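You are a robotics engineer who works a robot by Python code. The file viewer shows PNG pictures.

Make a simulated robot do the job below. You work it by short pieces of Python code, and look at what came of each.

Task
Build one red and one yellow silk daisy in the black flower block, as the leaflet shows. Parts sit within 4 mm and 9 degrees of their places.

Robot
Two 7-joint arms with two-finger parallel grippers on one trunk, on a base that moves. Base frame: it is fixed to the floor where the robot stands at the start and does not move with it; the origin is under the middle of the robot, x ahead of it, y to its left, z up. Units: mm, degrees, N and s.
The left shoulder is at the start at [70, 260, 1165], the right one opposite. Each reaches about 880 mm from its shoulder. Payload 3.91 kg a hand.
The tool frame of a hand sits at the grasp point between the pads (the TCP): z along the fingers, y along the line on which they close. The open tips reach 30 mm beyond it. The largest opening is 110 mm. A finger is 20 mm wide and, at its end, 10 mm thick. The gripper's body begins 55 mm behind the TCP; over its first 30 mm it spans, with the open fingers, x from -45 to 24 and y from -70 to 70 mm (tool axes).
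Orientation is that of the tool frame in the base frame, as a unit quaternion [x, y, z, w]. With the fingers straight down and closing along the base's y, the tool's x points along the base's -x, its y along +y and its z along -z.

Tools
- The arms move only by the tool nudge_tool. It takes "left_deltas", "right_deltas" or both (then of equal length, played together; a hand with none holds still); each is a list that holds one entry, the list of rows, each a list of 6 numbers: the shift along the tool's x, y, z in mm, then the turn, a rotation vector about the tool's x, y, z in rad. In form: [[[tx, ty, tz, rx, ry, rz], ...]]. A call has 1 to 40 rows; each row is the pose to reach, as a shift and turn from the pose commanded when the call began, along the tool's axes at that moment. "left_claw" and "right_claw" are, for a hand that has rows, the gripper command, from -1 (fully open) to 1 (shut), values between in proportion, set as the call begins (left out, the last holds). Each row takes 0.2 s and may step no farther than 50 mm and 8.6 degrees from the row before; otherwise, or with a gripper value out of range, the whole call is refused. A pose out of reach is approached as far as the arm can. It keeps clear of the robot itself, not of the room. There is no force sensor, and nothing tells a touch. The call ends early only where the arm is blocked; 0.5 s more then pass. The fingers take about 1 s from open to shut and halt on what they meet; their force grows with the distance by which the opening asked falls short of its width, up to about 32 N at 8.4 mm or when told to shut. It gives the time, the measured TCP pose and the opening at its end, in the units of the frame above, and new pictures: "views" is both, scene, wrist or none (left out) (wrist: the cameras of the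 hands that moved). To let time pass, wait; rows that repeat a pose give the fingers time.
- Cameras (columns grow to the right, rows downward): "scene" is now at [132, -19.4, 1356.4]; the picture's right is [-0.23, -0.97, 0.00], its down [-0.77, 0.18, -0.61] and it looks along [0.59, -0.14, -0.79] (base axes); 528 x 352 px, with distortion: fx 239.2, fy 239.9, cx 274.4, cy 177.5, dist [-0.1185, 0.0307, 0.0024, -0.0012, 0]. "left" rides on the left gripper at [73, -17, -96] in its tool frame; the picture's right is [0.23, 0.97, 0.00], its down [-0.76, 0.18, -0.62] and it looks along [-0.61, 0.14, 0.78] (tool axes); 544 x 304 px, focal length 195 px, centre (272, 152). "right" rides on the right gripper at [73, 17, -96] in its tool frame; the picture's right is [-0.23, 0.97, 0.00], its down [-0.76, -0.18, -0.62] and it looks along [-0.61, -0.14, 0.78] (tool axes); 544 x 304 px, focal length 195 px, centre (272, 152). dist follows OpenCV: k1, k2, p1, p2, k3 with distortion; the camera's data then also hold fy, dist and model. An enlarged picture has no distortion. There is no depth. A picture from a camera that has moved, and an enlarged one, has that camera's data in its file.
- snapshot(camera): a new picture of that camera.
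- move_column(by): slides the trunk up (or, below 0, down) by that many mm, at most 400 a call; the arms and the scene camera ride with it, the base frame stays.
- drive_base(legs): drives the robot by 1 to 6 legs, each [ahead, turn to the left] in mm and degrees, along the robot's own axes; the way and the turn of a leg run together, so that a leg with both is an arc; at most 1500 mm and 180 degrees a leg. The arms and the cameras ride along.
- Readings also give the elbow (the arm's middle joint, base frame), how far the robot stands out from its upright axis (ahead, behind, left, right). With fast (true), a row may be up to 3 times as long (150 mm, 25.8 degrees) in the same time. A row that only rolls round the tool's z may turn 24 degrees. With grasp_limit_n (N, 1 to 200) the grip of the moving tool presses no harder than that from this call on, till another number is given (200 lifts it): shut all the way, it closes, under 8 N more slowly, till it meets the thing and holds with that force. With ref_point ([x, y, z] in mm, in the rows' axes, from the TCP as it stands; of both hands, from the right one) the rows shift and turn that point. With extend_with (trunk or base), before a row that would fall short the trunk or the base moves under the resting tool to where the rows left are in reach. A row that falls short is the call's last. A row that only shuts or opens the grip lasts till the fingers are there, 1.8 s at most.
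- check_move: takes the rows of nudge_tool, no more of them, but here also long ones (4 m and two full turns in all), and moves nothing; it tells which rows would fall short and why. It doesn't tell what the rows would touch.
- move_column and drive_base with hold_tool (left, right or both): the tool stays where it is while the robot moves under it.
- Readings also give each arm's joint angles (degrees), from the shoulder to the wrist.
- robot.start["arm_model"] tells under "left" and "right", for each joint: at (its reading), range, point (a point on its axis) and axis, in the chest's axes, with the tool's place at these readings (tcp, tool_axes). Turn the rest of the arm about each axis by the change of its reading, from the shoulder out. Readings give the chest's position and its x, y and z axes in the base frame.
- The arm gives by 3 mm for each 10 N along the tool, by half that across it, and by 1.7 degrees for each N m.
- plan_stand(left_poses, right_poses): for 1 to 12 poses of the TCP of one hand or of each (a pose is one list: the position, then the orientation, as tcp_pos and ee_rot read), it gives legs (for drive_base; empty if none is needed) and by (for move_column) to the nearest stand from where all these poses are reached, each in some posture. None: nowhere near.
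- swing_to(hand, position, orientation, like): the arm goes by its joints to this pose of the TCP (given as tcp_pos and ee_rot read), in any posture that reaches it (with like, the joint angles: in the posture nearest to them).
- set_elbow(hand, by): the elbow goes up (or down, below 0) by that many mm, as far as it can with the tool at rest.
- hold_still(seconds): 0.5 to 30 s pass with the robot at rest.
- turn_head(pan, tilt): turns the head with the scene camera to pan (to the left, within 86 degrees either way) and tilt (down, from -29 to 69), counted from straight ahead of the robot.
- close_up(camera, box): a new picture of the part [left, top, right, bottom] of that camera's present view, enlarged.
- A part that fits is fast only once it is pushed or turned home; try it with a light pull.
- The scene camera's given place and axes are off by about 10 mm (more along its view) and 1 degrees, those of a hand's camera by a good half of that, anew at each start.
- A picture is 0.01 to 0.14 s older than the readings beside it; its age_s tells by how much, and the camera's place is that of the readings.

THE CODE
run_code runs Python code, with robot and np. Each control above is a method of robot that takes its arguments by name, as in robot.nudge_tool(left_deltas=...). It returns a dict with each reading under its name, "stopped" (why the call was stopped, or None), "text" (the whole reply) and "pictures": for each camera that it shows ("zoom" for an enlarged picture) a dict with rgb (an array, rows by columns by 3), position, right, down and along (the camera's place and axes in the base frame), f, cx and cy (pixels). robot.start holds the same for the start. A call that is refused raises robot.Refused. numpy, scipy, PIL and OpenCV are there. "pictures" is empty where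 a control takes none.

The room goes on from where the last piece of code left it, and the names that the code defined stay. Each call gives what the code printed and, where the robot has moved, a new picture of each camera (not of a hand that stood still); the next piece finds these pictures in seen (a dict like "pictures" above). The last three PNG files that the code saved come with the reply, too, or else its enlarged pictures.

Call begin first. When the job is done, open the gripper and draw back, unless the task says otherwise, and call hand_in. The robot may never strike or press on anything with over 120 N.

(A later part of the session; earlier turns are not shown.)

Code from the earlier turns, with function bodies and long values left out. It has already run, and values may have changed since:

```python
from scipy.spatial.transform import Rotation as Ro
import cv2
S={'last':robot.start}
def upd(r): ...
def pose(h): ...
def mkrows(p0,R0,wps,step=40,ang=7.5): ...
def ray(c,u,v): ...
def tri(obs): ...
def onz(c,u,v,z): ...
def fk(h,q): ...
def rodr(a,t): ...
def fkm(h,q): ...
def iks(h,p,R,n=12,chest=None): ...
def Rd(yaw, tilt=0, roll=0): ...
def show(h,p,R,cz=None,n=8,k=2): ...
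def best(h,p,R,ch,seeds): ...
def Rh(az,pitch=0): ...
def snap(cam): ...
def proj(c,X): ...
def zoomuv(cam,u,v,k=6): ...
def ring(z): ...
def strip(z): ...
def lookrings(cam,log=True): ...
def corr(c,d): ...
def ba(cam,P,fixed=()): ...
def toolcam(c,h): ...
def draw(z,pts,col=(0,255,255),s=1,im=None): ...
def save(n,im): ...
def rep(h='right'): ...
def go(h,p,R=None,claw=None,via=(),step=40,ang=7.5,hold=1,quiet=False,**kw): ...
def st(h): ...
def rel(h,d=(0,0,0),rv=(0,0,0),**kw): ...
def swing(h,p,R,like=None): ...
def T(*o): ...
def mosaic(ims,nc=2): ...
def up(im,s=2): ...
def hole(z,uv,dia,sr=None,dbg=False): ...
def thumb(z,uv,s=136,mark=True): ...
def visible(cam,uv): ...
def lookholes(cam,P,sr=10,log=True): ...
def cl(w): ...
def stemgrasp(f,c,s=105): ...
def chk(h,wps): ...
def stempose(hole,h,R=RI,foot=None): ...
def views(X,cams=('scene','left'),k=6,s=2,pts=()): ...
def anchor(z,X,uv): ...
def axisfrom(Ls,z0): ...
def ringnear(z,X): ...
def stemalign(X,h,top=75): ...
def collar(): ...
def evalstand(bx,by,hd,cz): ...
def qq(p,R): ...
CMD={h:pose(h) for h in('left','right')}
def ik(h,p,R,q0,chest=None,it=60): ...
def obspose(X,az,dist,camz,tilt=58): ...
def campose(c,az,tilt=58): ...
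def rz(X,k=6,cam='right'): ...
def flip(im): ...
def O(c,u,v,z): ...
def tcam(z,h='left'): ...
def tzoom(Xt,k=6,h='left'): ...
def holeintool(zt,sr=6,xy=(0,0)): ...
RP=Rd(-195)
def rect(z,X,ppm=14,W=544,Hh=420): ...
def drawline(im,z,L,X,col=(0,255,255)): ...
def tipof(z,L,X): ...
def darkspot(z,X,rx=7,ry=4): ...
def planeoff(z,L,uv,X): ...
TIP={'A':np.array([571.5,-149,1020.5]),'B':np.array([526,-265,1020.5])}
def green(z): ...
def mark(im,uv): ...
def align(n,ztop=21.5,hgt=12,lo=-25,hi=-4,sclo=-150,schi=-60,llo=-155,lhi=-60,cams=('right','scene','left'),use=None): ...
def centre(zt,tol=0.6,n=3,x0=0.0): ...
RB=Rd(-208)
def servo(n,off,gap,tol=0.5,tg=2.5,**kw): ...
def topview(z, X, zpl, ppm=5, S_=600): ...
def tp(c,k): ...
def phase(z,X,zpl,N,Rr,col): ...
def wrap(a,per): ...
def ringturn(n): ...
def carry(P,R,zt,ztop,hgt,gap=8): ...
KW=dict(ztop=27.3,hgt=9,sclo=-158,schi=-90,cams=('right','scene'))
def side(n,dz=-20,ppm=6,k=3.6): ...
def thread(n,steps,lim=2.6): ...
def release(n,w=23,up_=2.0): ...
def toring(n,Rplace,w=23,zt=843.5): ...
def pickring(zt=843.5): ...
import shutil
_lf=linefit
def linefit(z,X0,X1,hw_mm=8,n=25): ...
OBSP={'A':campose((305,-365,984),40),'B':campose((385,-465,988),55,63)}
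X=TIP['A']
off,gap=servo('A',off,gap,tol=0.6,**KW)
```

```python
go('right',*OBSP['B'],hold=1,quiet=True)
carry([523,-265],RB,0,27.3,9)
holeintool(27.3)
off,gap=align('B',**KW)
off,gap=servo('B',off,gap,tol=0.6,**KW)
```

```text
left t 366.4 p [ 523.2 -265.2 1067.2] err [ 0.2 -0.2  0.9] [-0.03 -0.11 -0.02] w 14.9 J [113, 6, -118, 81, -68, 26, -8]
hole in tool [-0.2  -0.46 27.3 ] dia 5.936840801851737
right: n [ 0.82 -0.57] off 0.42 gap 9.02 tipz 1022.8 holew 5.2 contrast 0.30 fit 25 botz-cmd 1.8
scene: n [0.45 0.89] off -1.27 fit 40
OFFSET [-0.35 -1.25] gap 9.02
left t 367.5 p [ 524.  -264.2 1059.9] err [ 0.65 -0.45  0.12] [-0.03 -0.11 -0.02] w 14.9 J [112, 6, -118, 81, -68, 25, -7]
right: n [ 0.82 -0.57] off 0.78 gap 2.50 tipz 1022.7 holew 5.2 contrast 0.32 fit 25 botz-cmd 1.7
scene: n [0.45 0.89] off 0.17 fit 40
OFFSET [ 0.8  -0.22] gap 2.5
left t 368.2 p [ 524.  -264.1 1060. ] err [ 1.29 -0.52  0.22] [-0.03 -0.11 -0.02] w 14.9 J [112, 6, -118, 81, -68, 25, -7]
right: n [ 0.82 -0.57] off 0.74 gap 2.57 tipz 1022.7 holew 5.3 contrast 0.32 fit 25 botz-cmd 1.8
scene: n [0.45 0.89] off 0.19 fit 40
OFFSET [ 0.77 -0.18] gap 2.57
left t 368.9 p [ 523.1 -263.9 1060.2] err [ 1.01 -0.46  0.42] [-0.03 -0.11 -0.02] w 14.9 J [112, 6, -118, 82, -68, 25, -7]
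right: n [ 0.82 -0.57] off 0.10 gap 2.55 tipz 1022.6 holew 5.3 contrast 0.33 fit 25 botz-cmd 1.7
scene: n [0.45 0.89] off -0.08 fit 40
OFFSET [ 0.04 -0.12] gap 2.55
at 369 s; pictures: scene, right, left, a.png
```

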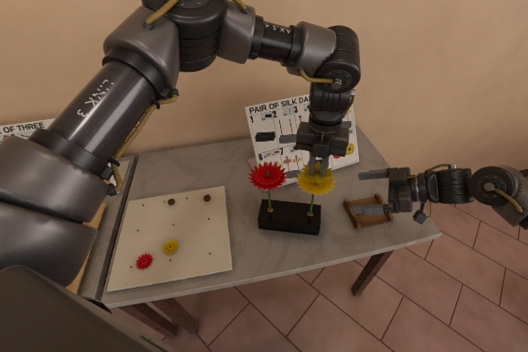

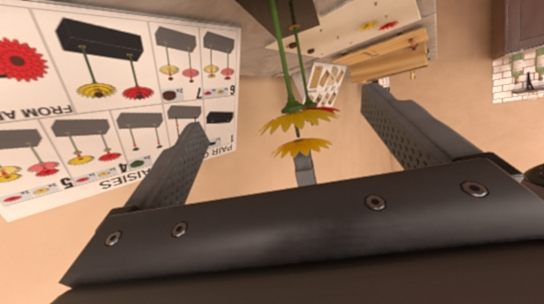

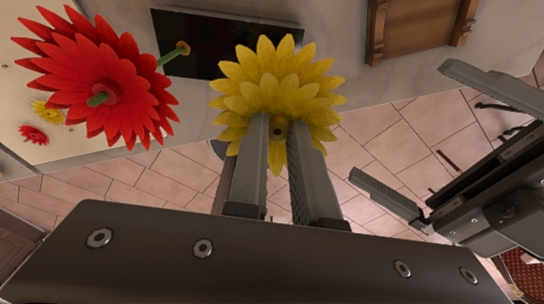

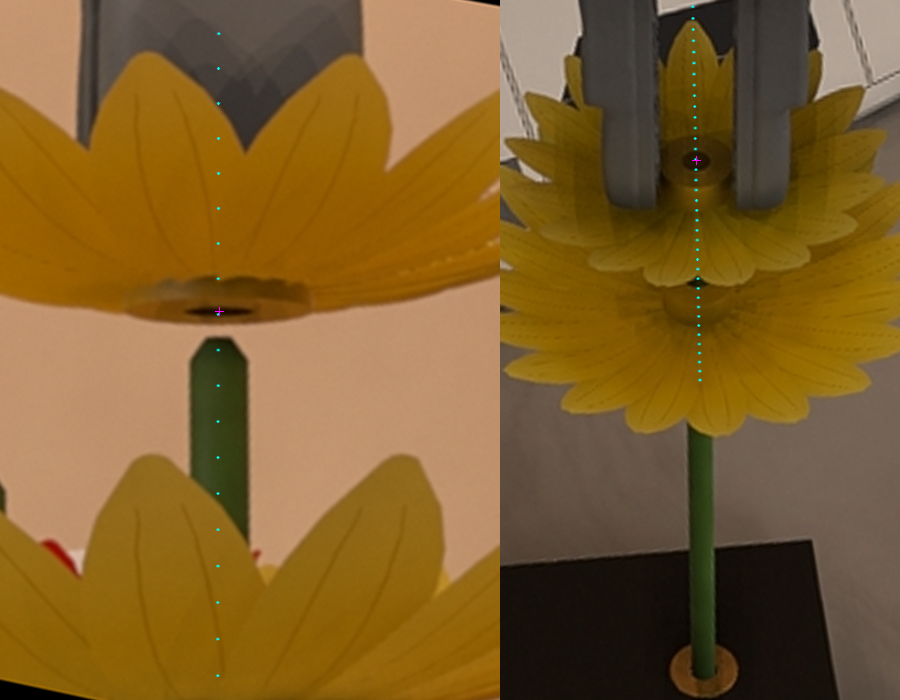

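```python
thread('B',[[0,0,-gap-5],[0.4,-0.5,-12],[0,0,-6],[0,0,-2.5],[0,0,-1.3]],lim=1.8)
```

```text
left t 370.0 p [ 522.3 -263.6 1051.1] err [ 0.21 -0.16 -1.12] [-0.03 -0.11 -0.02] w 14.9 J [111, 6, -118, 82, -67, 24, -7]
left t 371.5 p [ 522.9 -264.6 1040.2] err [ 0.41 -0.66 -0.02] [-0.03 -0.11 -0.02] w 14.9 J [110, 6, -118, 82, -67, 23, -7]
left t 372.4 p [ 524.  -265.1 1034.4] err [ 1.51 -1.16  0.18] [-0.03 -0.11 -0.02] w 14.9 J [109, 6, -119, 81, -66, 23, -7]
left t 373.1 p [ 524.  -265.5 1033.9] err [ 1.51 -1.56  2.18] [-0.06 -0.22 -0.02] w 14.9 J [109, 6, -119, 81, -66, 23, -7]
contact
at 373 s; pictures: scene, left, a.png
```

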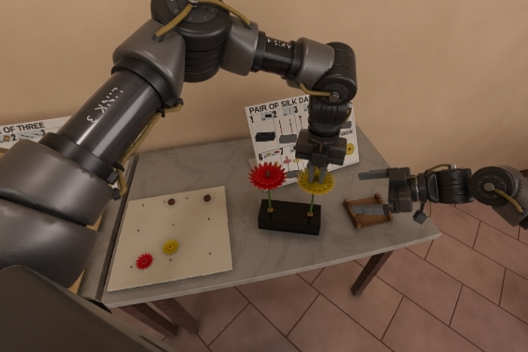

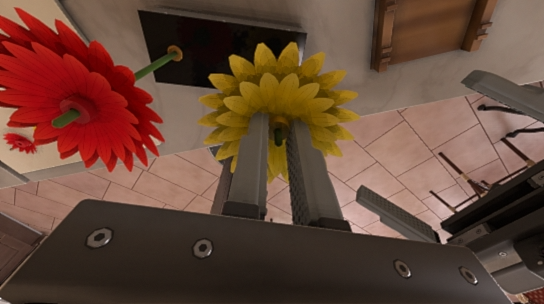

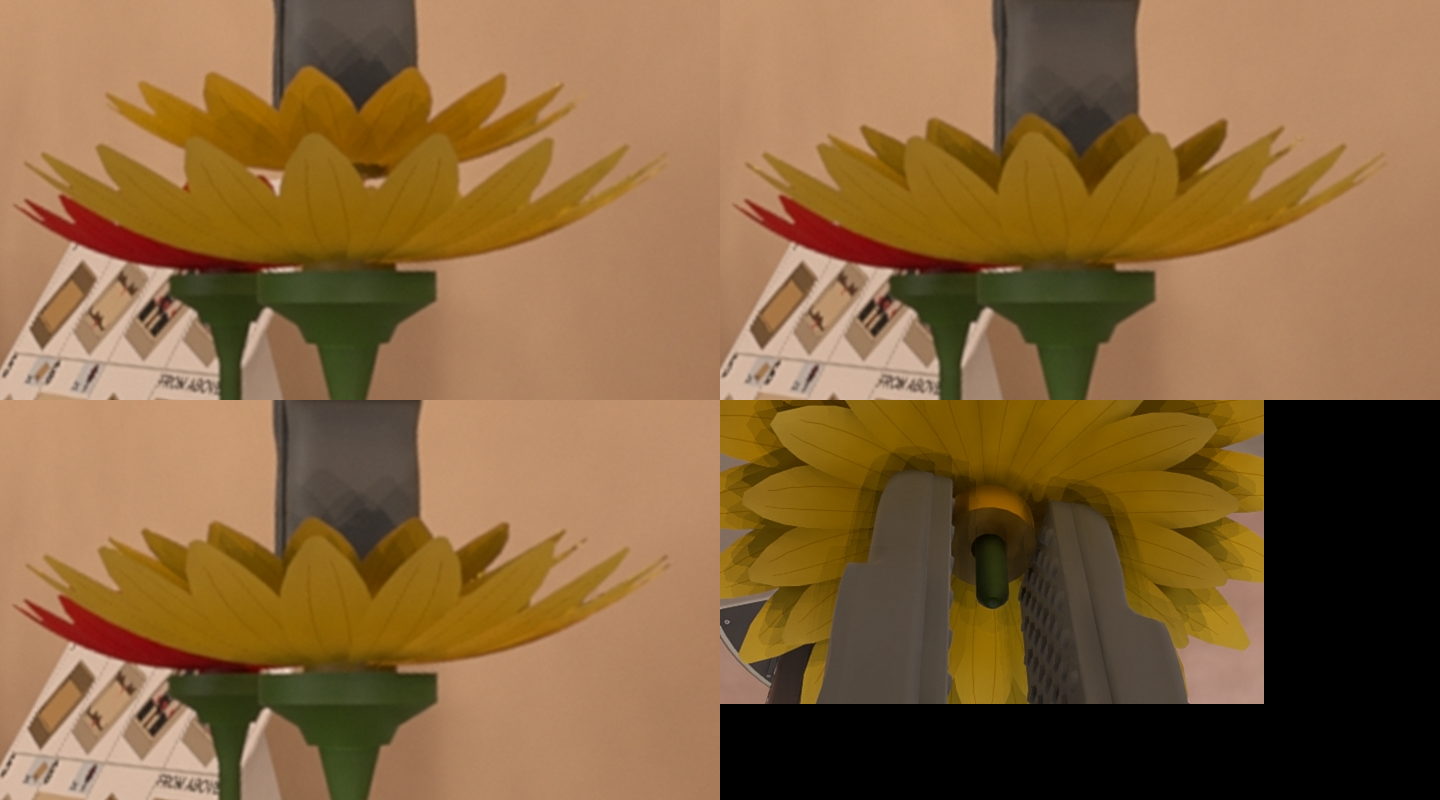

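```python
save('b',release('B',up_=1.8))
go('right',*OBSP['A'],hold=1,quiet=True)
toring('rs',RP,w=22)
pickring(842.3)
```

```text
left t 373.7 p [ 524.3 -265.5 1034.1] err [ 1.81 -1.56  0.58] [-0.03 -0.11 -0.02] w 14.9 J [109, 6, -119, 81, -66, 23, -7]
left t 375.5 p [ 524.2 -265.4 1034.6] err [ 1.71 -1.46  1.08] [-0.03 -0.11 -0.02] w 22.3 J [109, 6, -119, 81, -66, 23, -7]
left t 377.6 p [ 521.5 -263.3 1105.9] err [-0.99  0.64  0.9 ] [-0.03 -0.11 -0.02] w 23.3 J [116, 6, -116, 81, -71, 29, -9]
!! ['left hand out of reach, approached as far as the arm can: row 13 (row 13: joint 3, 5 at its end (1 is at the shoulder); short by 27.0 mm and 2.0 degrees)'] None
left t 382.0 p [ 538.5  180.1 1088.5] err [0. 0. 0.] [0. 0. 0.] w 70.1 J [155, 72, -146, 135, -84, 17, -10]
Traceback (most recent call last):
  File "code80", line 4, in <module>
    toring('rs',RP,w=22)
    ~~~~~~^^^^^^^^^^^^^^
  File "code71", line 11, in toring
    go('left',look,Rd(-185),via=[([600,-40,1115],R0),([X[0]+20,max(X[1],60),1080],Rd(-185))],claw=cl(70),hold=2,quiet=True)
    ~~^^^^^^^^^^^^^^^^^^^^^^^^^^^^^^^^^^^^^^^^^^^^^^^^^^^^^^^^^^^^^^^^^^^^^^^^^^^^^^^^^^^^^^^^^^^^^^^^^^^^^^^^^^^^^^^^^^^^^
  File "code18", line 13, in go
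    print('!!',bad,r['stopped']);CMD[h]=pose(h);st(h);raise RuntimeError('move stopped')
                                                      ^^^^^^^^^^^^^^^^^^^^^^^^^^^^^^^^^^
RuntimeError: move stopped
at 382 s; pictures: scene, right, left, b.png
```

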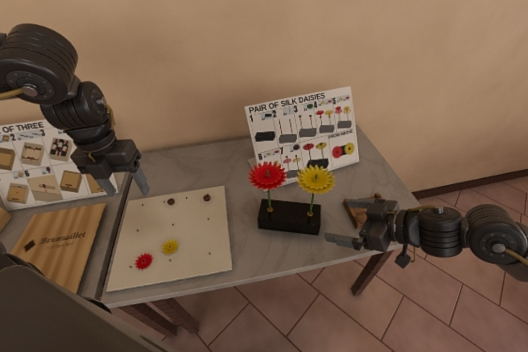

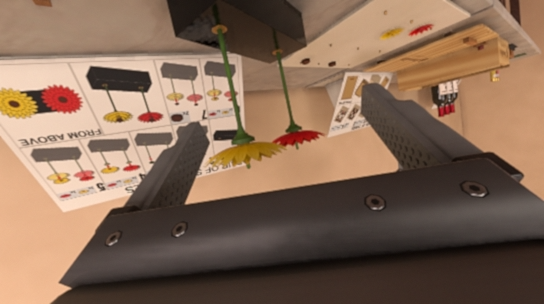

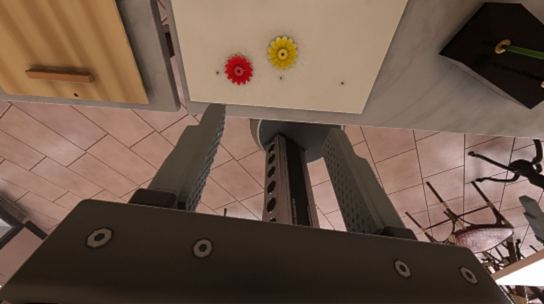

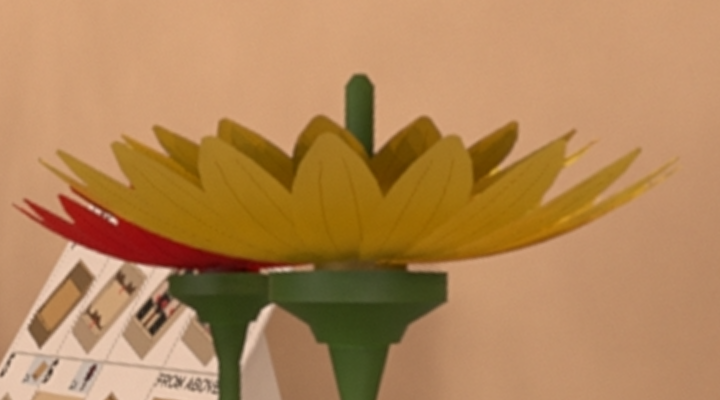

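```python
go('left',[600,170,980],Rd(-185),hold=2)
print(ik('left',[502,241,842],Rd(-165),S['last']['left_joint angles'])[:3],ik('left',[520,235,920],Rd(-175),S['last']['left_joint angles'])[:3])
chk('left',[([530,235,910],Rd(-175)),([502,241,880],Rd(-165)),([502,241,842],Rd(-165))])
```

```text
left t 383.5 p [601.8 171.2 979.3] err [ 1.8  1.2 -0.7] [-0.01 -0.34  0.19] w 70.1 J [121, 72, -134, 118, -73, 1, -17]
(np.True_, array([ 48.98,  85.05, -84.58, 124.2 , -61.19, -21.85,  -6.01]), 19.802703027044146) (np.True_, array([ 74.99,  88.17, -93.04, 129.99, -76.33, -11.82,  -8.89]), 7.6746424998118385)
every row is in reach
at 383 s; pictures: scene, left
```

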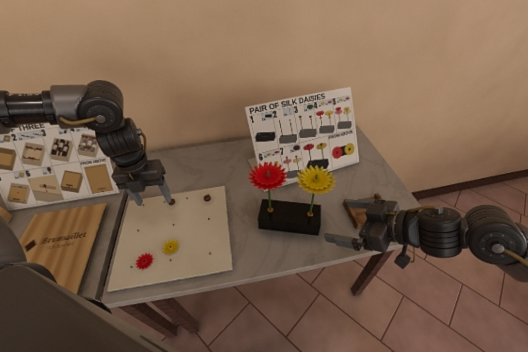

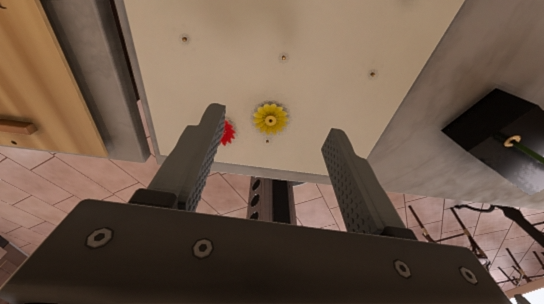

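```python
go('left',[530,235,910],Rd(-175),hold=2)
X,t=ringturn('rs');R=Ro.from_euler('z',-t,degrees=True)*RP
go('left',np.r_[X[:2],861.5],R,claw=cl(22),step=15,via=[(np.r_[X[:2],885],R)],hold=3)
centre(45)
pickring(842.3)
```

```text
left t 384.7 p [530.7 235.1 909.9] err [ 0.7  0.1 -0.1] [-0.22 -0.24 -0.19] w 70.1 J [115, 87, -136, 128, -72, -12, -11]
rs [501.58 240.91 816.3 ] phase -4.0 0.17 turn needed -30.3
left t 387.0 p [501.1 241.8 859.3] err [-0.48  0.89 -2.2 ] [ 0.03 -0.23 -0.  ] w 27.1 J [105, 86, -138, 128, -62, -20, -2]
hole in tool [-3.39  0.7  45.  ] dia 5.969957135521056
hole in tool [ 0.46 -1.1  45.  ] dia 6.04659022828895
hole in tool [-0.02 -0.41 45.  ] dia 5.990642450486019
left t 389.6 p [499.6 239.7 846.6] err [ 0.73 -0.05 -1.7 ] [ 0.03 -0.23 -0.  ] w 22.0 J [102, 85, -138, 127, -59, -20, -2]
hole in tool [ 0.42 -0.56 31.8 ] dia 5.9460774665632705
left t 390.5 p [500.8 238.6 846.1] err [ 1.93 -1.15  3.8 ] [-0.05 -0.47 -0.  ] w 22.4 J [101, 85, -138, 127, -58, -21, -3]
hole in tool [ 2.83 -1.42 27.3 ] dia 5.85078654835378
left t 392.9 p [499.7 238.8 843.5] err [ 0.83 -0.95  1.2 ] [-0.2  -0.26 -0.  ] w 14.0 J [101, 85, -138, 127, -58, -20, -3]
hole in tool [ 1.64 -0.79 27.3 ] dia 5.652775187812705
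left t 394.3 p [499.1 240.3 856. ] err [ 0.23  0.55 -1.3 ] [-0.21 -0.14 -0.  ] w 14.0 J [102, 86, -136, 128, -62, -20, -2]
hole in tool [ 1.49 -0.73 27.3 ] dia 5.75566676827786
left t 395.2 p [500.  238.9 880.9] err [ 1.13 -0.85 -1.4 ] [-0.21 -0.14 -0.  ] w 14.0 J [106, 88, -132, 131, -69, -17, 1]
at 395 s; pictures: scene, left, a.png
```

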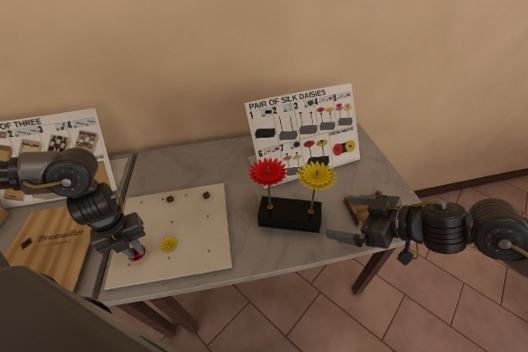

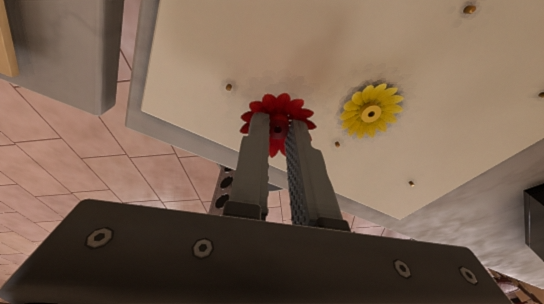

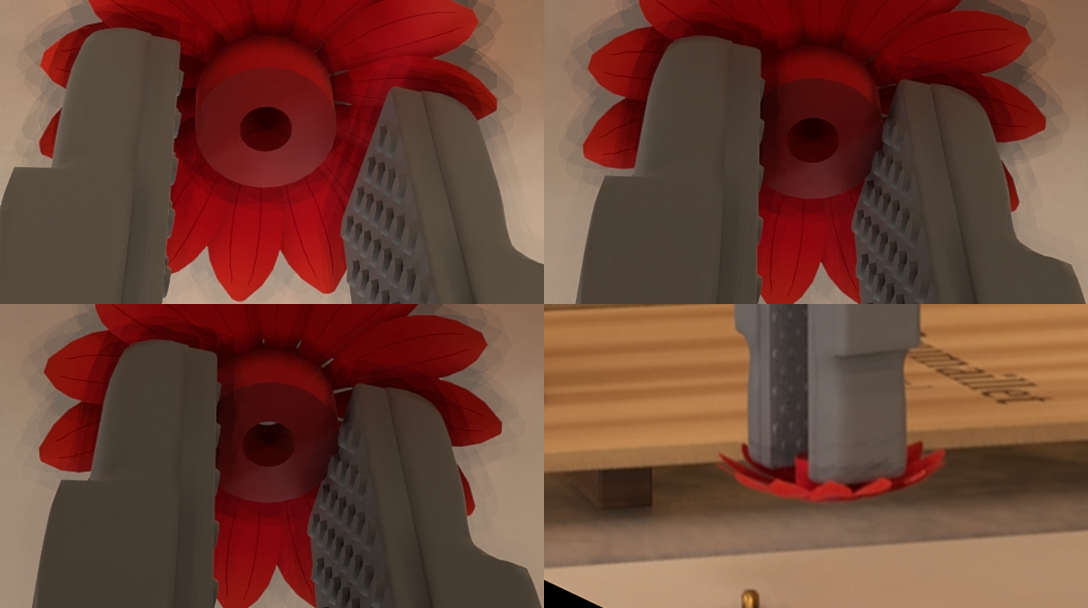

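```python
def carry(P,R,zt,ztop,hgt,gap=8):
    p,R0=CMD['left'];zz=1022+gap+ztop+hgt
    go('left',[610,30,1105],R,via=[([max(p[0],590),min(p[1],190),930],R0),([615,80,1070],R)],step=22,quiet=True)
    go('left',[P[0],P[1],zz+15],R,via=[([P[0],P[1],1105],R)],step=20,quiet=True)
    go('left',[P[0],P[1],zz],R,step=5,hold=2)
carry([570.5,-147],RP,0,28.5,8.5)
holeintool(28.5)
KW.update(ztop=28.5,hgt=8.5,lo=-6,hi=-2)
off,gap=align('A',**KW)
X=TIP['A'];save('b',rect(rz(X,k=4),X,ppm=10,W=1000,Hh=600)['rgb'])
```

```text
left t 403.4 p [ 572.4 -147.  1065.7] err [ 1.9  0.  -1.3] [-0.13 -0.1   0.18] w 14.0 J [117, 24, -120, 98, -69, 22, 2]
hole in tool [ 0.82 -0.53 28.5 ] dia 5.98999782369681
right: n [ 0.63 -0.77] off 2.34 gap 6.53 tipz 1022.6 holew 5.1 contrast 0.60 fit 25 botz-cmd -0.9
scene: n [0.18 0.98] off 0.25 fit 40
OFFSET [ 3.3  -0.34] gap 6.53
at 403 s; pictures: scene, left, a.png, b.png
```

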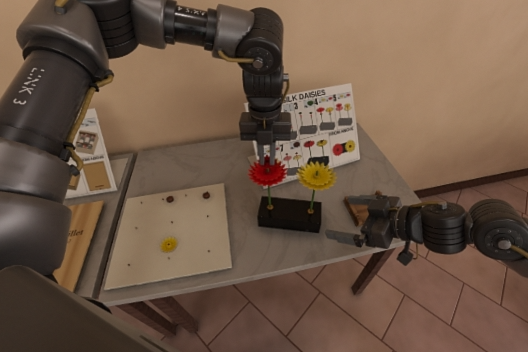

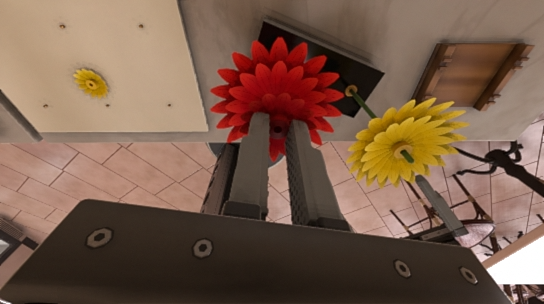

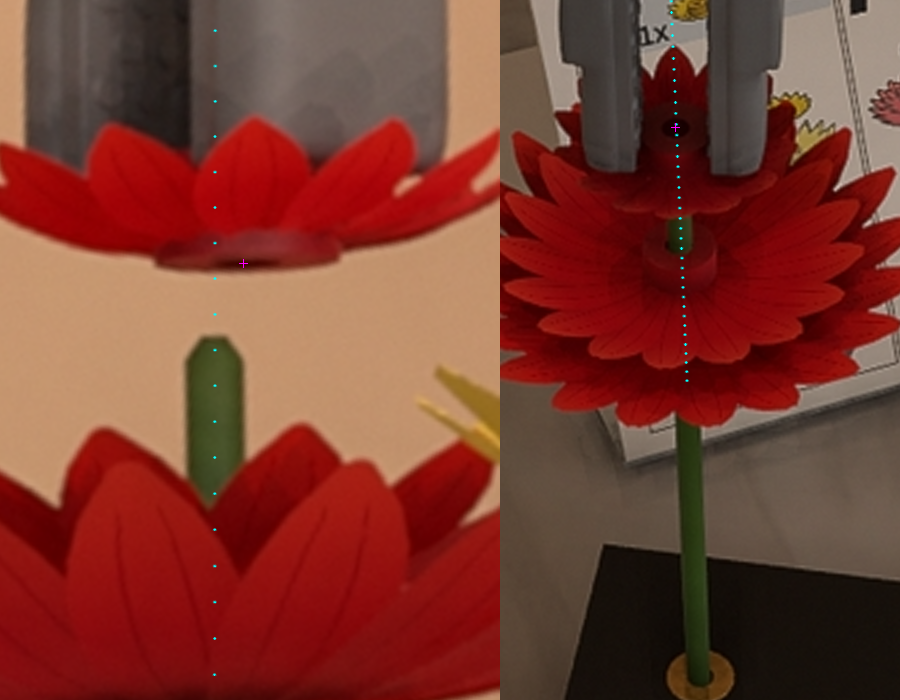

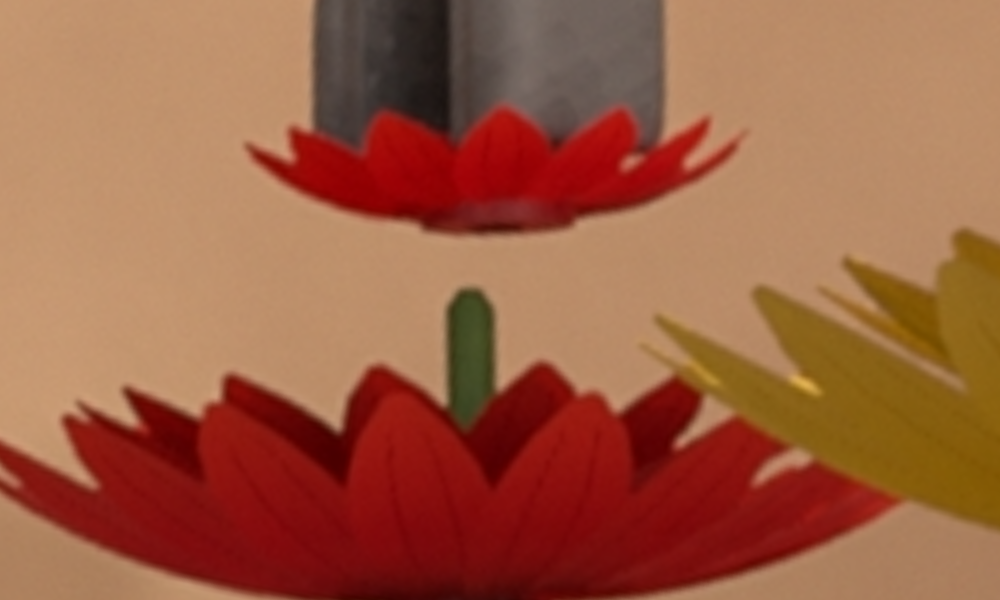

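```python
off,gap=servo('A',off+np.array([0.4,-0.1]),gap,tol=0.6,**KW)
```

```text
left t 404.3 p [ 567.1 -145.7 1060.5] err [ 0.3   0.86 -2.47] [-0.13 -0.1   0.07] w 14.0 J [117, 24, -120, 99, -68, 21, 3]
right: n [ 0.63 -0.77] off 0.03 gap 2.97 tipz 1022.5 holew 5.1 contrast 0.59 fit 25 botz-cmd -0.5
scene: n [0.17 0.98] off -0.52 fit 40
OFFSET [-0.49 -0.44] gap 2.97
left t 405.0 p [ 568.4 -144.9 1061.5] err [ 1.2   1.31 -1.47] [-0.13 -0.1   0.18] w 14.0 J [117, 24, -120, 98, -68, 21, 3]
right: n [ 0.63 -0.77] off 0.49 gap 2.63 tipz 1022.6 holew 5.8 contrast 0.61 fit 25 botz-cmd -0.7
scene: n [0.18 0.98] off 0.53 fit 40
OFFSET [1.17 0.33] gap 2.63
left t 405.7 p [ 567.1 -146.4 1060.7] err [ 0.84  0.07 -2.27] [-0.13 -0.1   0.18] w 14.0 J [117, 24, -120, 99, -68, 21, 3]
right: n [ 0.63 -0.77] off 0.34 gap 2.55 tipz 1022.6 holew 5.3 contrast 0.60 fit 25 botz-cmd -0.8
scene: n [0.17 0.98] off -0.54 fit 40
OFFSET [-0.11 -0.53] gap 2.55
at 406 s; pictures: scene, left, a.png
```

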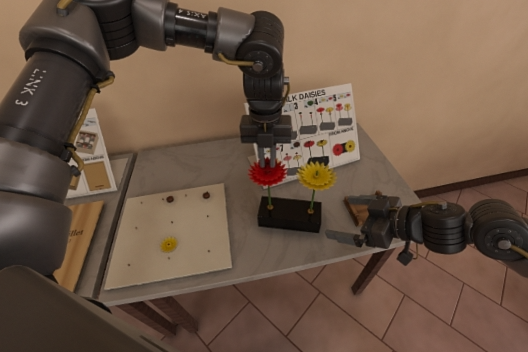

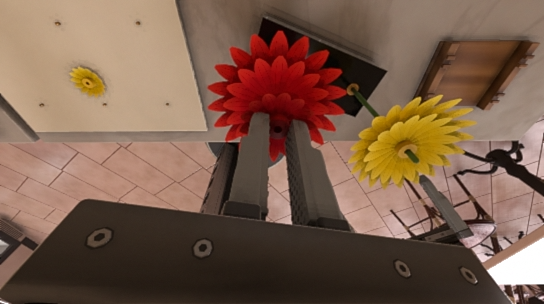

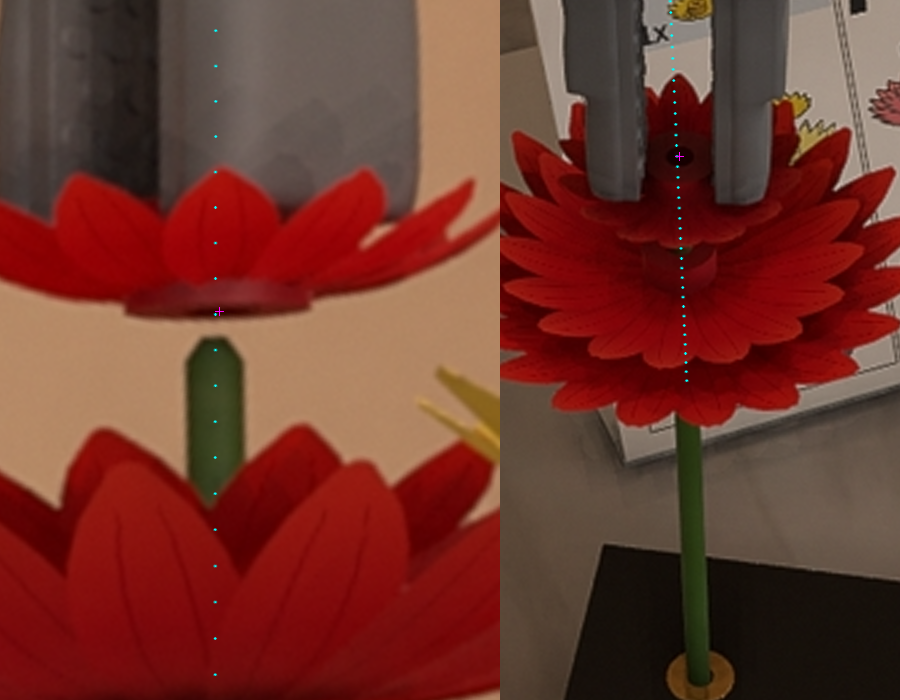

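```python
thread('A',[[0,0.2,-gap-4],[0.8,0,-7],[0.5,0,-4],[0,0,-2.0]],lim=0.6)
```

```text
left t 406.8 p [ 567.1 -146.3 1055.2] err [ 0.84 -0.03 -1.22] [-0.13 -0.1   0.18] w 14.0 J [116, 24, -120, 99, -68, 20, 3]
left t 408.1 p [ 568.5 -146.6 1046.7] err [ 1.44 -0.33 -2.72] [-0.13 -0.1   0.18] w 14.0 J [115, 24, -120, 99, -68, 20, 3]
left t 409.0 p [ 567.6 -146.4 1043.5] err [ 0.04 -0.13 -1.92] [-0.13 -0.1   0.18] w 14.0 J [115, 24, -120, 99, -68, 19, 3]
left t 409.7 p [ 567.5 -146.5 1043.3] err [-0.06 -0.23 -0.12] [-0.13 -0.1   0.18] w 14.0 J [115, 24, -120, 99, -68, 19, 3]
at 410 s; pictures: scene, left, a.png
```

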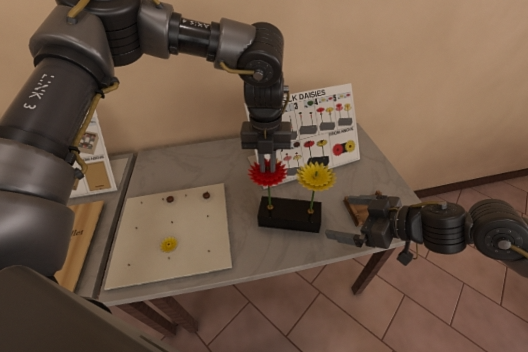

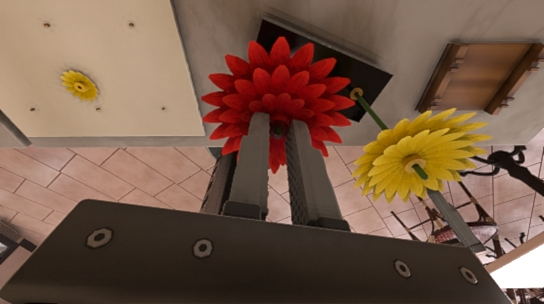

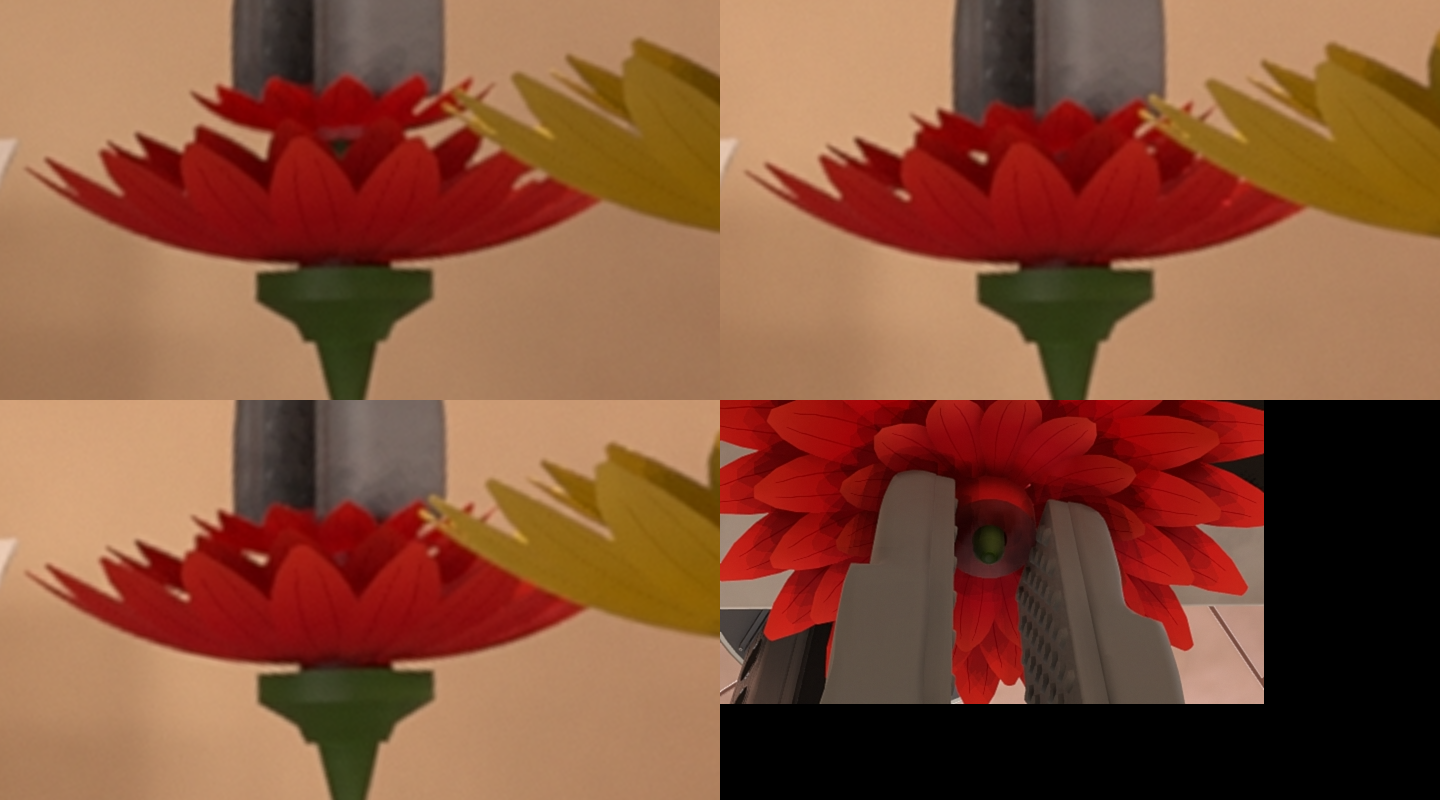

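```python
im=release('A',w=20,up_=2.0)
zz=rz(TIP['A'],cam='left',k=4)
save('b',mosaic([im,zz['rgb']]))
go('left',[555,165,915],Rd(-178),via=[([610,-20,1105],RP),([610,110,1020],Rd(-185))],claw=cl(60),hold=2)
X,t=ringturn('ys');R=Ro.from_euler('z',-t,degrees=True)*RB
go('left',np.r_[X[:2],863],R,claw=cl(21),step=15,via=[(np.r_[X[:2],885],R)],hold=4)
centre(45)
pickring(843.3)
```

```text
left t 410.3 p [ 569.1 -146.9 1044.3] err [ 1.54 -0.63 -1.12] [-0.13 -0.1   0.18] w 14.0 J [115, 24, -120, 98, -68, 19, 3]
left t 411.8 p [ 568.3 -147.1 1045.3] err [ 0.74 -0.83 -0.12] [-0.13 -0.1   0.18] w 20.2 J [115, 24, -120, 98, -68, 20, 3]
left t 414.0 p [ 569.1 -146.  1103.5] err [ 1.54  0.27 -1.5 ] [-0.13 -0.1   0.18] w 20.4 J [122, 24, -120, 98, -70, 26, 2]
left t 417.0 p [557.8 164.9 916.5] err [ 2.8 -0.1  1.5] [ 0.   -0.11 -0.17] w 60.2 J [112, 73, -132, 125, -70, -6, -3]
ys [532.69 166.31 816.3 ] phase -2.1 0.15 turn needed -32.2
left t 419.3 p [535.1 165.8 860.7] err [ 2.41 -0.51 -2.3 ] [-0.    0.11 -0.05] w 21.2 J [101, 71, -133, 125, -61, -14, -2]
hole in tool [-3.08 -0.57 45.  ] dia 5.918039610714025
hole in tool [ 1.18 -0.47 45.  ] dia 5.934104706195154
left t 421.1 p [531.  164.7 848. ] err [ 1.4  -1.56 -1.3 ] [-0.    0.11 -0.05] w 21.2 J [98, 70, -133, 124, -59, -16, -2]
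hole in tool [ 0.67 -0.97 32.8 ] dia 5.958331920403039
left t 422.0 p [531.2 165.3 846.5] err [ 1.6  -0.96  3.2 ] [-0.12  0.11 -0.05] w 21.6 J [98, 70, -133, 124, -58, -16, -2]
hole in tool [ 2.83 -1.55 27.3 ] dia 5.872598754726216
left t 424.4 p [530.6 165.7 844. ] err [ 1.   -0.56  0.7 ] [-0.11 -0.   -0.05] w 15.2 J [98, 70, -133, 124, -58, -16, -3]
left t 425.8 p [532.7 166.2 856. ] err [ 3.1  -0.06 -2.3 ] [ 0.    0.   -0.05] w 15.1 J [100, 71, -132, 125, -60, -15, -2]
hole in tool [ 1.92 -0.7  27.3 ] dia 5.985574445792512
left t 426.8 p [532.1 166.5 882.4] err [ 2.5   0.24 -0.9 ] [ 0.    0.   -0.05] w 15.2 J [104, 73, -130, 128, -66, -13, 1]
at 427 s; pictures: scene, left, b.png, a.png
```

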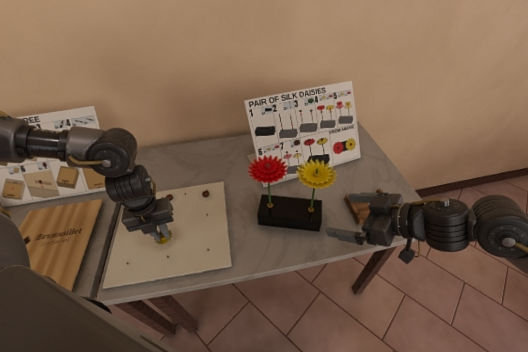

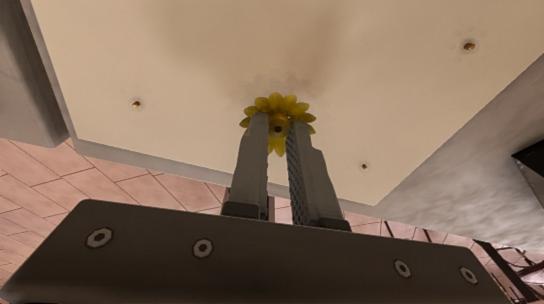

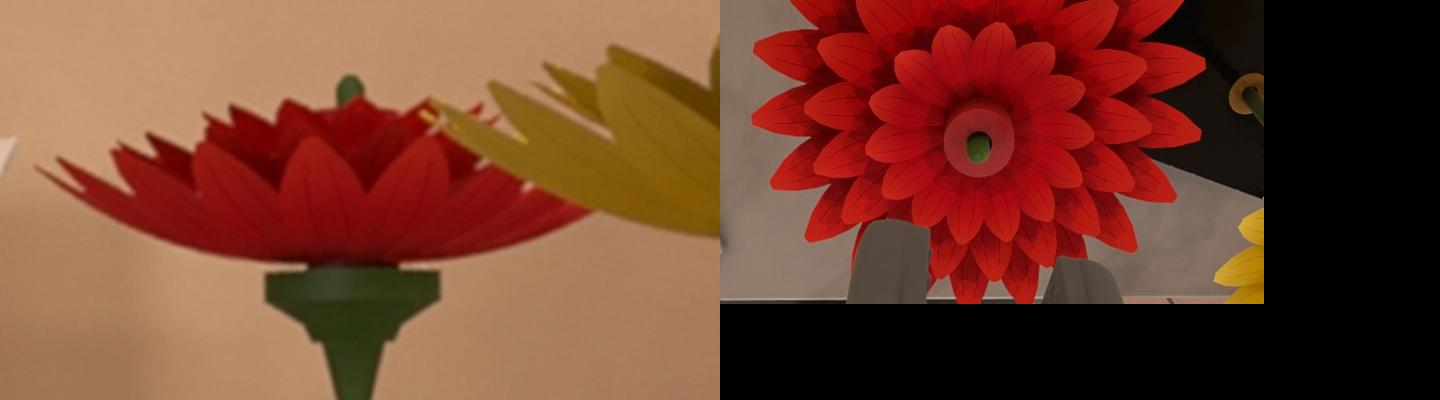

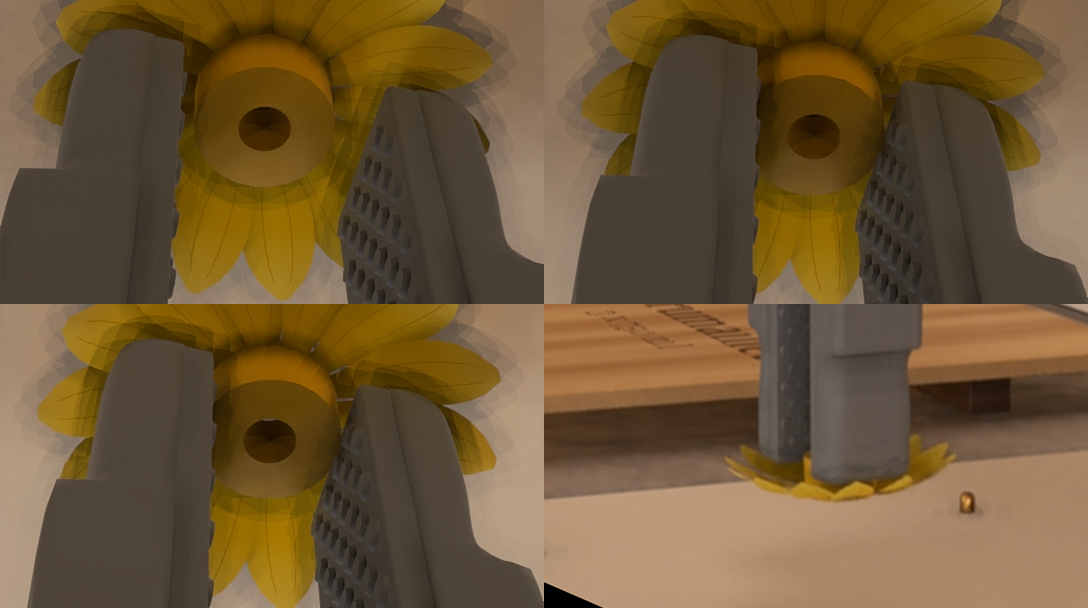

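```python
print(S['last']['chest position']);chk('right',[OBSP['B']])
go('right',*OBSP['B'],hold=1)
carry([521.5,-264.5],RB,0,28.5,8.5,gap=9)
holeintool(28.5)
off,gap=align('B',**KW)
off,gap=servo('B',off,gap,tol=0.6,**KW)
```

```text
[0.6, 0.2, 1234.4]
every row is in reach
right t 428.1 p [ 457.  -379.  1003.1] err [ 0.07  1.06 -1.52] [ 0.02 -0.14  0.06] w 110.0 J [70, 30, -72, 82, -48, 24, 52]
left t 437.1 p [ 522.5 -264.2 1067.7] err [ 1.   0.3 -0.3] [-0.08 -0.33  0.09] w 15.1 J [115, 6, -118, 81, -69, 28, -8]
hole in tool [ 1.23 -0.48 28.5 ] dia 5.962997622836445
right: n [ 0.82 -0.57] off 1.44 gap 8.00 tipz 1021.3 holew 5.1 contrast 0.31 fit 24 botz-cmd -1.7
scene: n [0.45 0.89] off -2.56 fit 40
OFFSET [-0.17 -2.78] gap 8.0
left t 438.2 p [ 522.8 -263.3 1060.1] err [ 1.13 -1.58 -2.4 ] [-0.08 -0.33  0.09] w 15.1 J [115, 6, -118, 82, -69, 27, -7]
right: n [ 0.82 -0.57] off 0.31 gap 1.99 tipz 1021.1 holew 5.2 contrast 0.33 fit 24 botz-cmd -2.4
scene: n [0.45 0.89] off 0.25 fit 40
OFFSET [0.42 0.07] gap 1.99
at 438 s; pictures: scene, right, left, a.png
```

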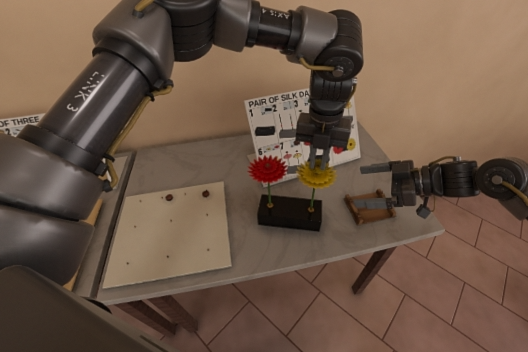

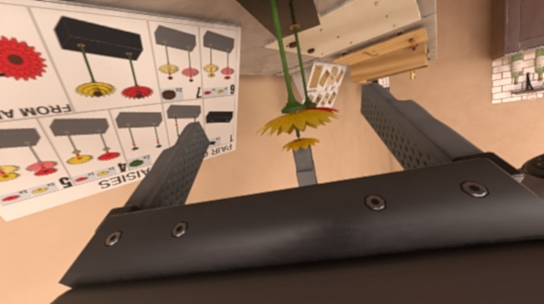

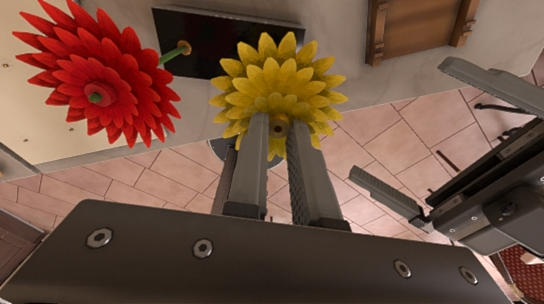

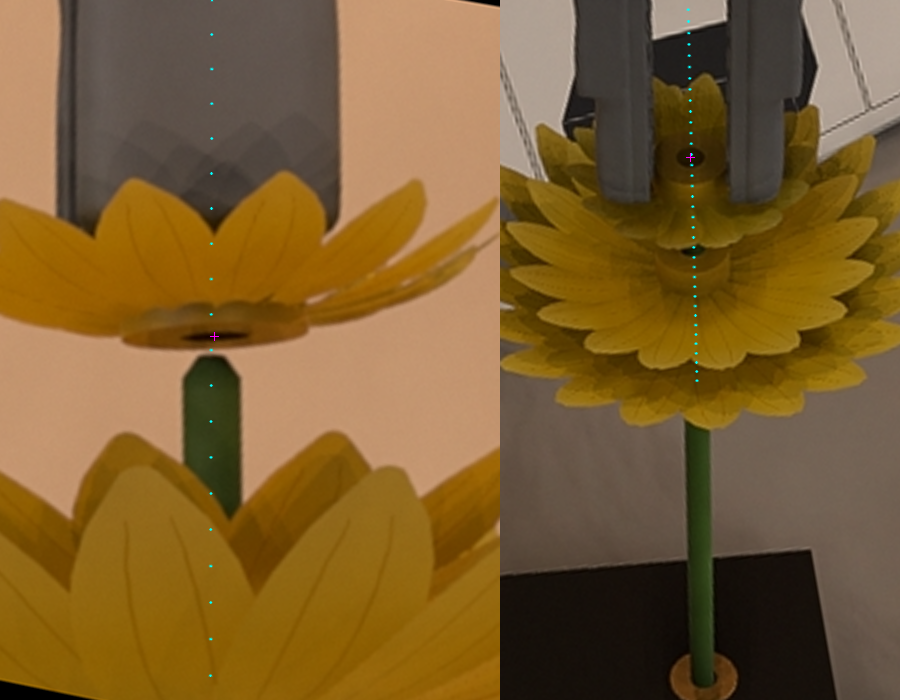

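```python
thread('B',[[0,0,-gap-4],[0.3,-0.6,-7],[0.3,-0.3,-4],[0,0,-2.0]],lim=0.6)
```

```text
left t 439.1 p [ 523.8 -261.3 1055. ] err [ 2.13  0.42 -1.51] [-0.08 -0.33  0.09] w 15.1 J [114, 6, -118, 82, -68, 27, -7]
left t 440.2 p [ 523.  -263.6 1047.1] err [ 1.03 -1.28 -2.41] [-0.08 -0.33  0.09] w 15.1 J [113, 6, -118, 82, -68, 26, -7]
left t 441.1 p [ 522.9 -263.5 1043.5] err [ 0.63 -0.88 -2.01] [-0.08 -0.33  0.09] w 15.1 J [113, 6, -118, 82, -68, 26, -7]
left t 441.8 p [ 523.4 -263.1 1043.1] err [ 1.13 -0.48 -0.41] [-0.08 -0.33 -0.02] w 15.2 J [113, 6, -118, 82, -68, 26, -7]
at 442 s; pictures: scene, left, a.png
```

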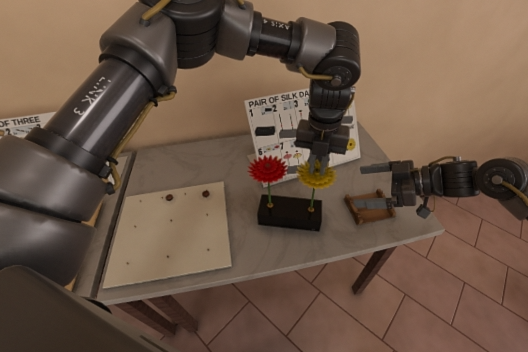

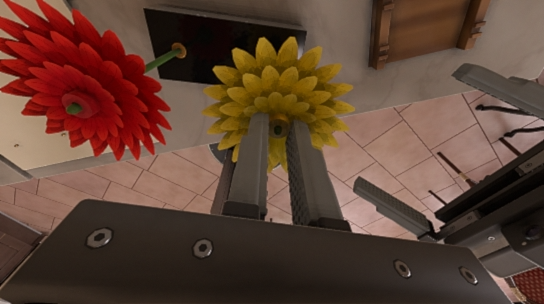

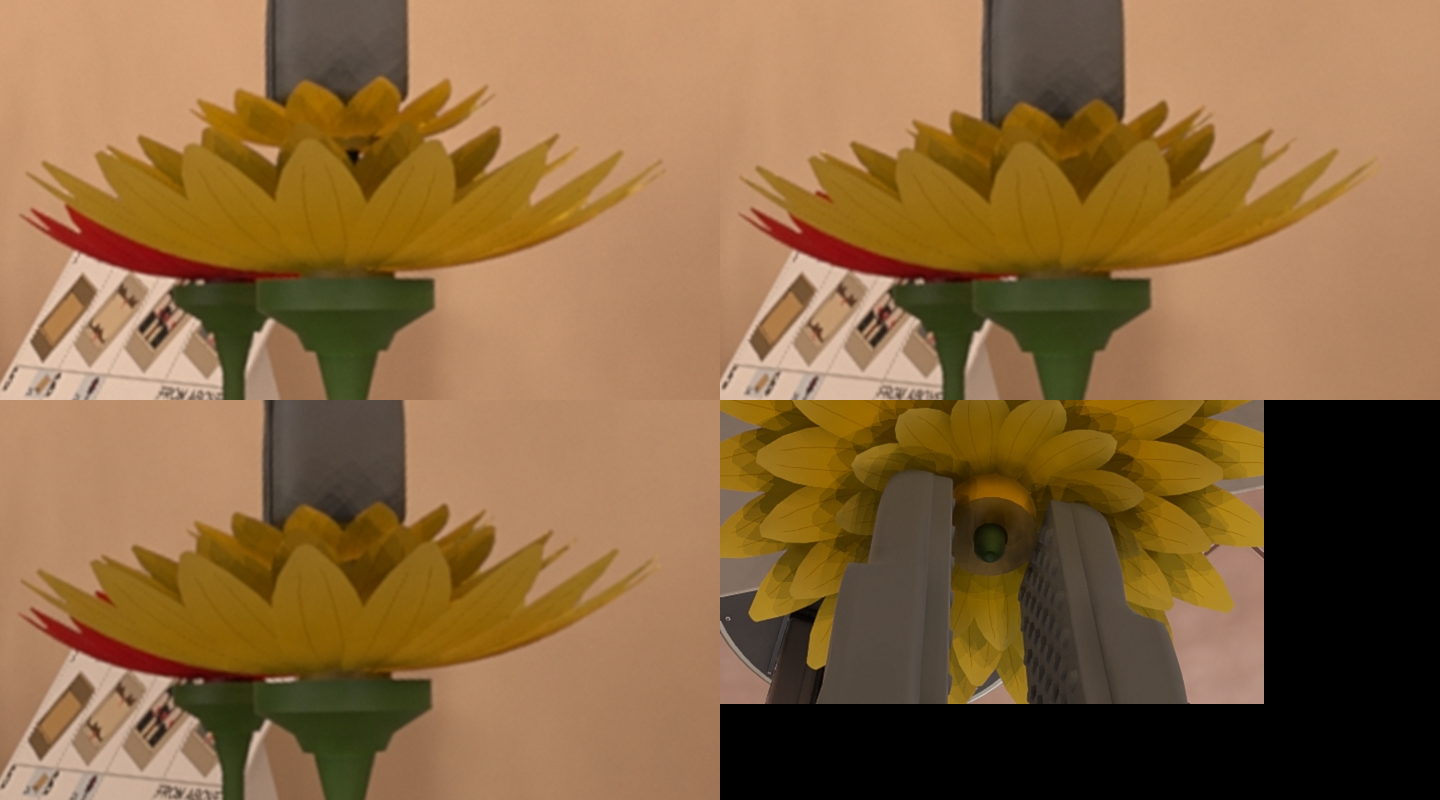

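```python
im=release('B',w=20,up_=2.0)
zz=rz(TIP['B'],cam='left',k=4)
save('b',mosaic([im,zz['rgb']]))
OBSP['A']=campose((305,-355,992),40);OBSP['B']=campose((385,-465,995),55,63)
go('right',*OBSP['A'],hold=1)
go('left',[701,51,864],Rd(-192),via=[([610,-40,1110],RP),([690,60,1040],Rd(-192)),([701,51,900],Rd(-192))],claw=cl(36),hold=2)
def brown(z,X,rad):
    im=cv2.GaussianBlur(z['rgb'].astype(np.float32),(0,0),1);r,g,b=im[...,0],im[...,1],im[...,2]
    m=((g<0.70*r)&(g>0.3*r)&(b>0.17*r)&(r<140)).astype(np.uint8);m=cv2.morphologyEx(m,cv2.MORPH_OPEN,np.ones((7,7)))
    n,lab,stt,ce=cv2.connectedComponentsWithStats(m);uv=proj(z,X);i=min([i for i in range(1,n) if stt[i,4]>0.3*np.pi*rad**2],key=lambda i:np.linalg.norm(ce[i]-uv))
    return ce[i]+.5,stt[i],lab==i
def capintool(zt):
    Xt=np.array([0,0,zt]);z=tzoom(Xt,k=5);k=z['f']/((Xt-z['position'])@z['along']);c,s,m=brown(z,Xt,12*k)
    X=onz(z,*c,zt);print('cap in tool',X,'w,h',s[2]/k,s[3]/k);im=z['rgb'].copy()
    cv2.drawContours(im,cv2.findContours(m.astype(np.uint8),cv2.RETR_EXTERNAL,cv2.CHAIN_APPROX_NONE)[0],-1,(0,255,255),1)
    return X,im
Xt,im=capintool(49);save('a',up(im))
```

```text
left t 442.3 p [ 521.3 -263.3 1045.3] err [-0.97 -0.68 -0.21] [-0.19 -0.31  0.12] w 15.1 J [113, 6, -118, 82, -68, 26, -7]
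left t 443.9 p [ 521.8 -261.5 1045.1] err [-0.47  1.12 -0.41] [-0.19 -0.31  0.12] w 19.9 J [113, 6, -118, 82, -68, 26, -7]
left t 446.0 p [ 521.5 -262.4 1103.3] err [-0.77  0.22 -1.7 ] [-0.22 -0.42  0.09] w 19.9 J [119, 6, -118, 80, -70, 32, -9]
right t 447.8 p [ 396.1 -291.9  997.8] err [-1.15 -0.99 -1.1 ] [0.1  0.1  0.06] w 110.0 J [63, 33, -70, 116, -44, -14, 77]
left t 451.4 p [702.   50.2 861.9] err [ 1.  -0.8 -2.1] [-0.26 -0.32 -0.06] w 35.9 J [96, 47, -127, 83, -58, 8, -30]
cap in tool [ 0.92  1.9  49.  ] w,h 23.740764582731362 24.653870912836418
at 451 s; pictures: scene, right, left, b.png, a.png
```

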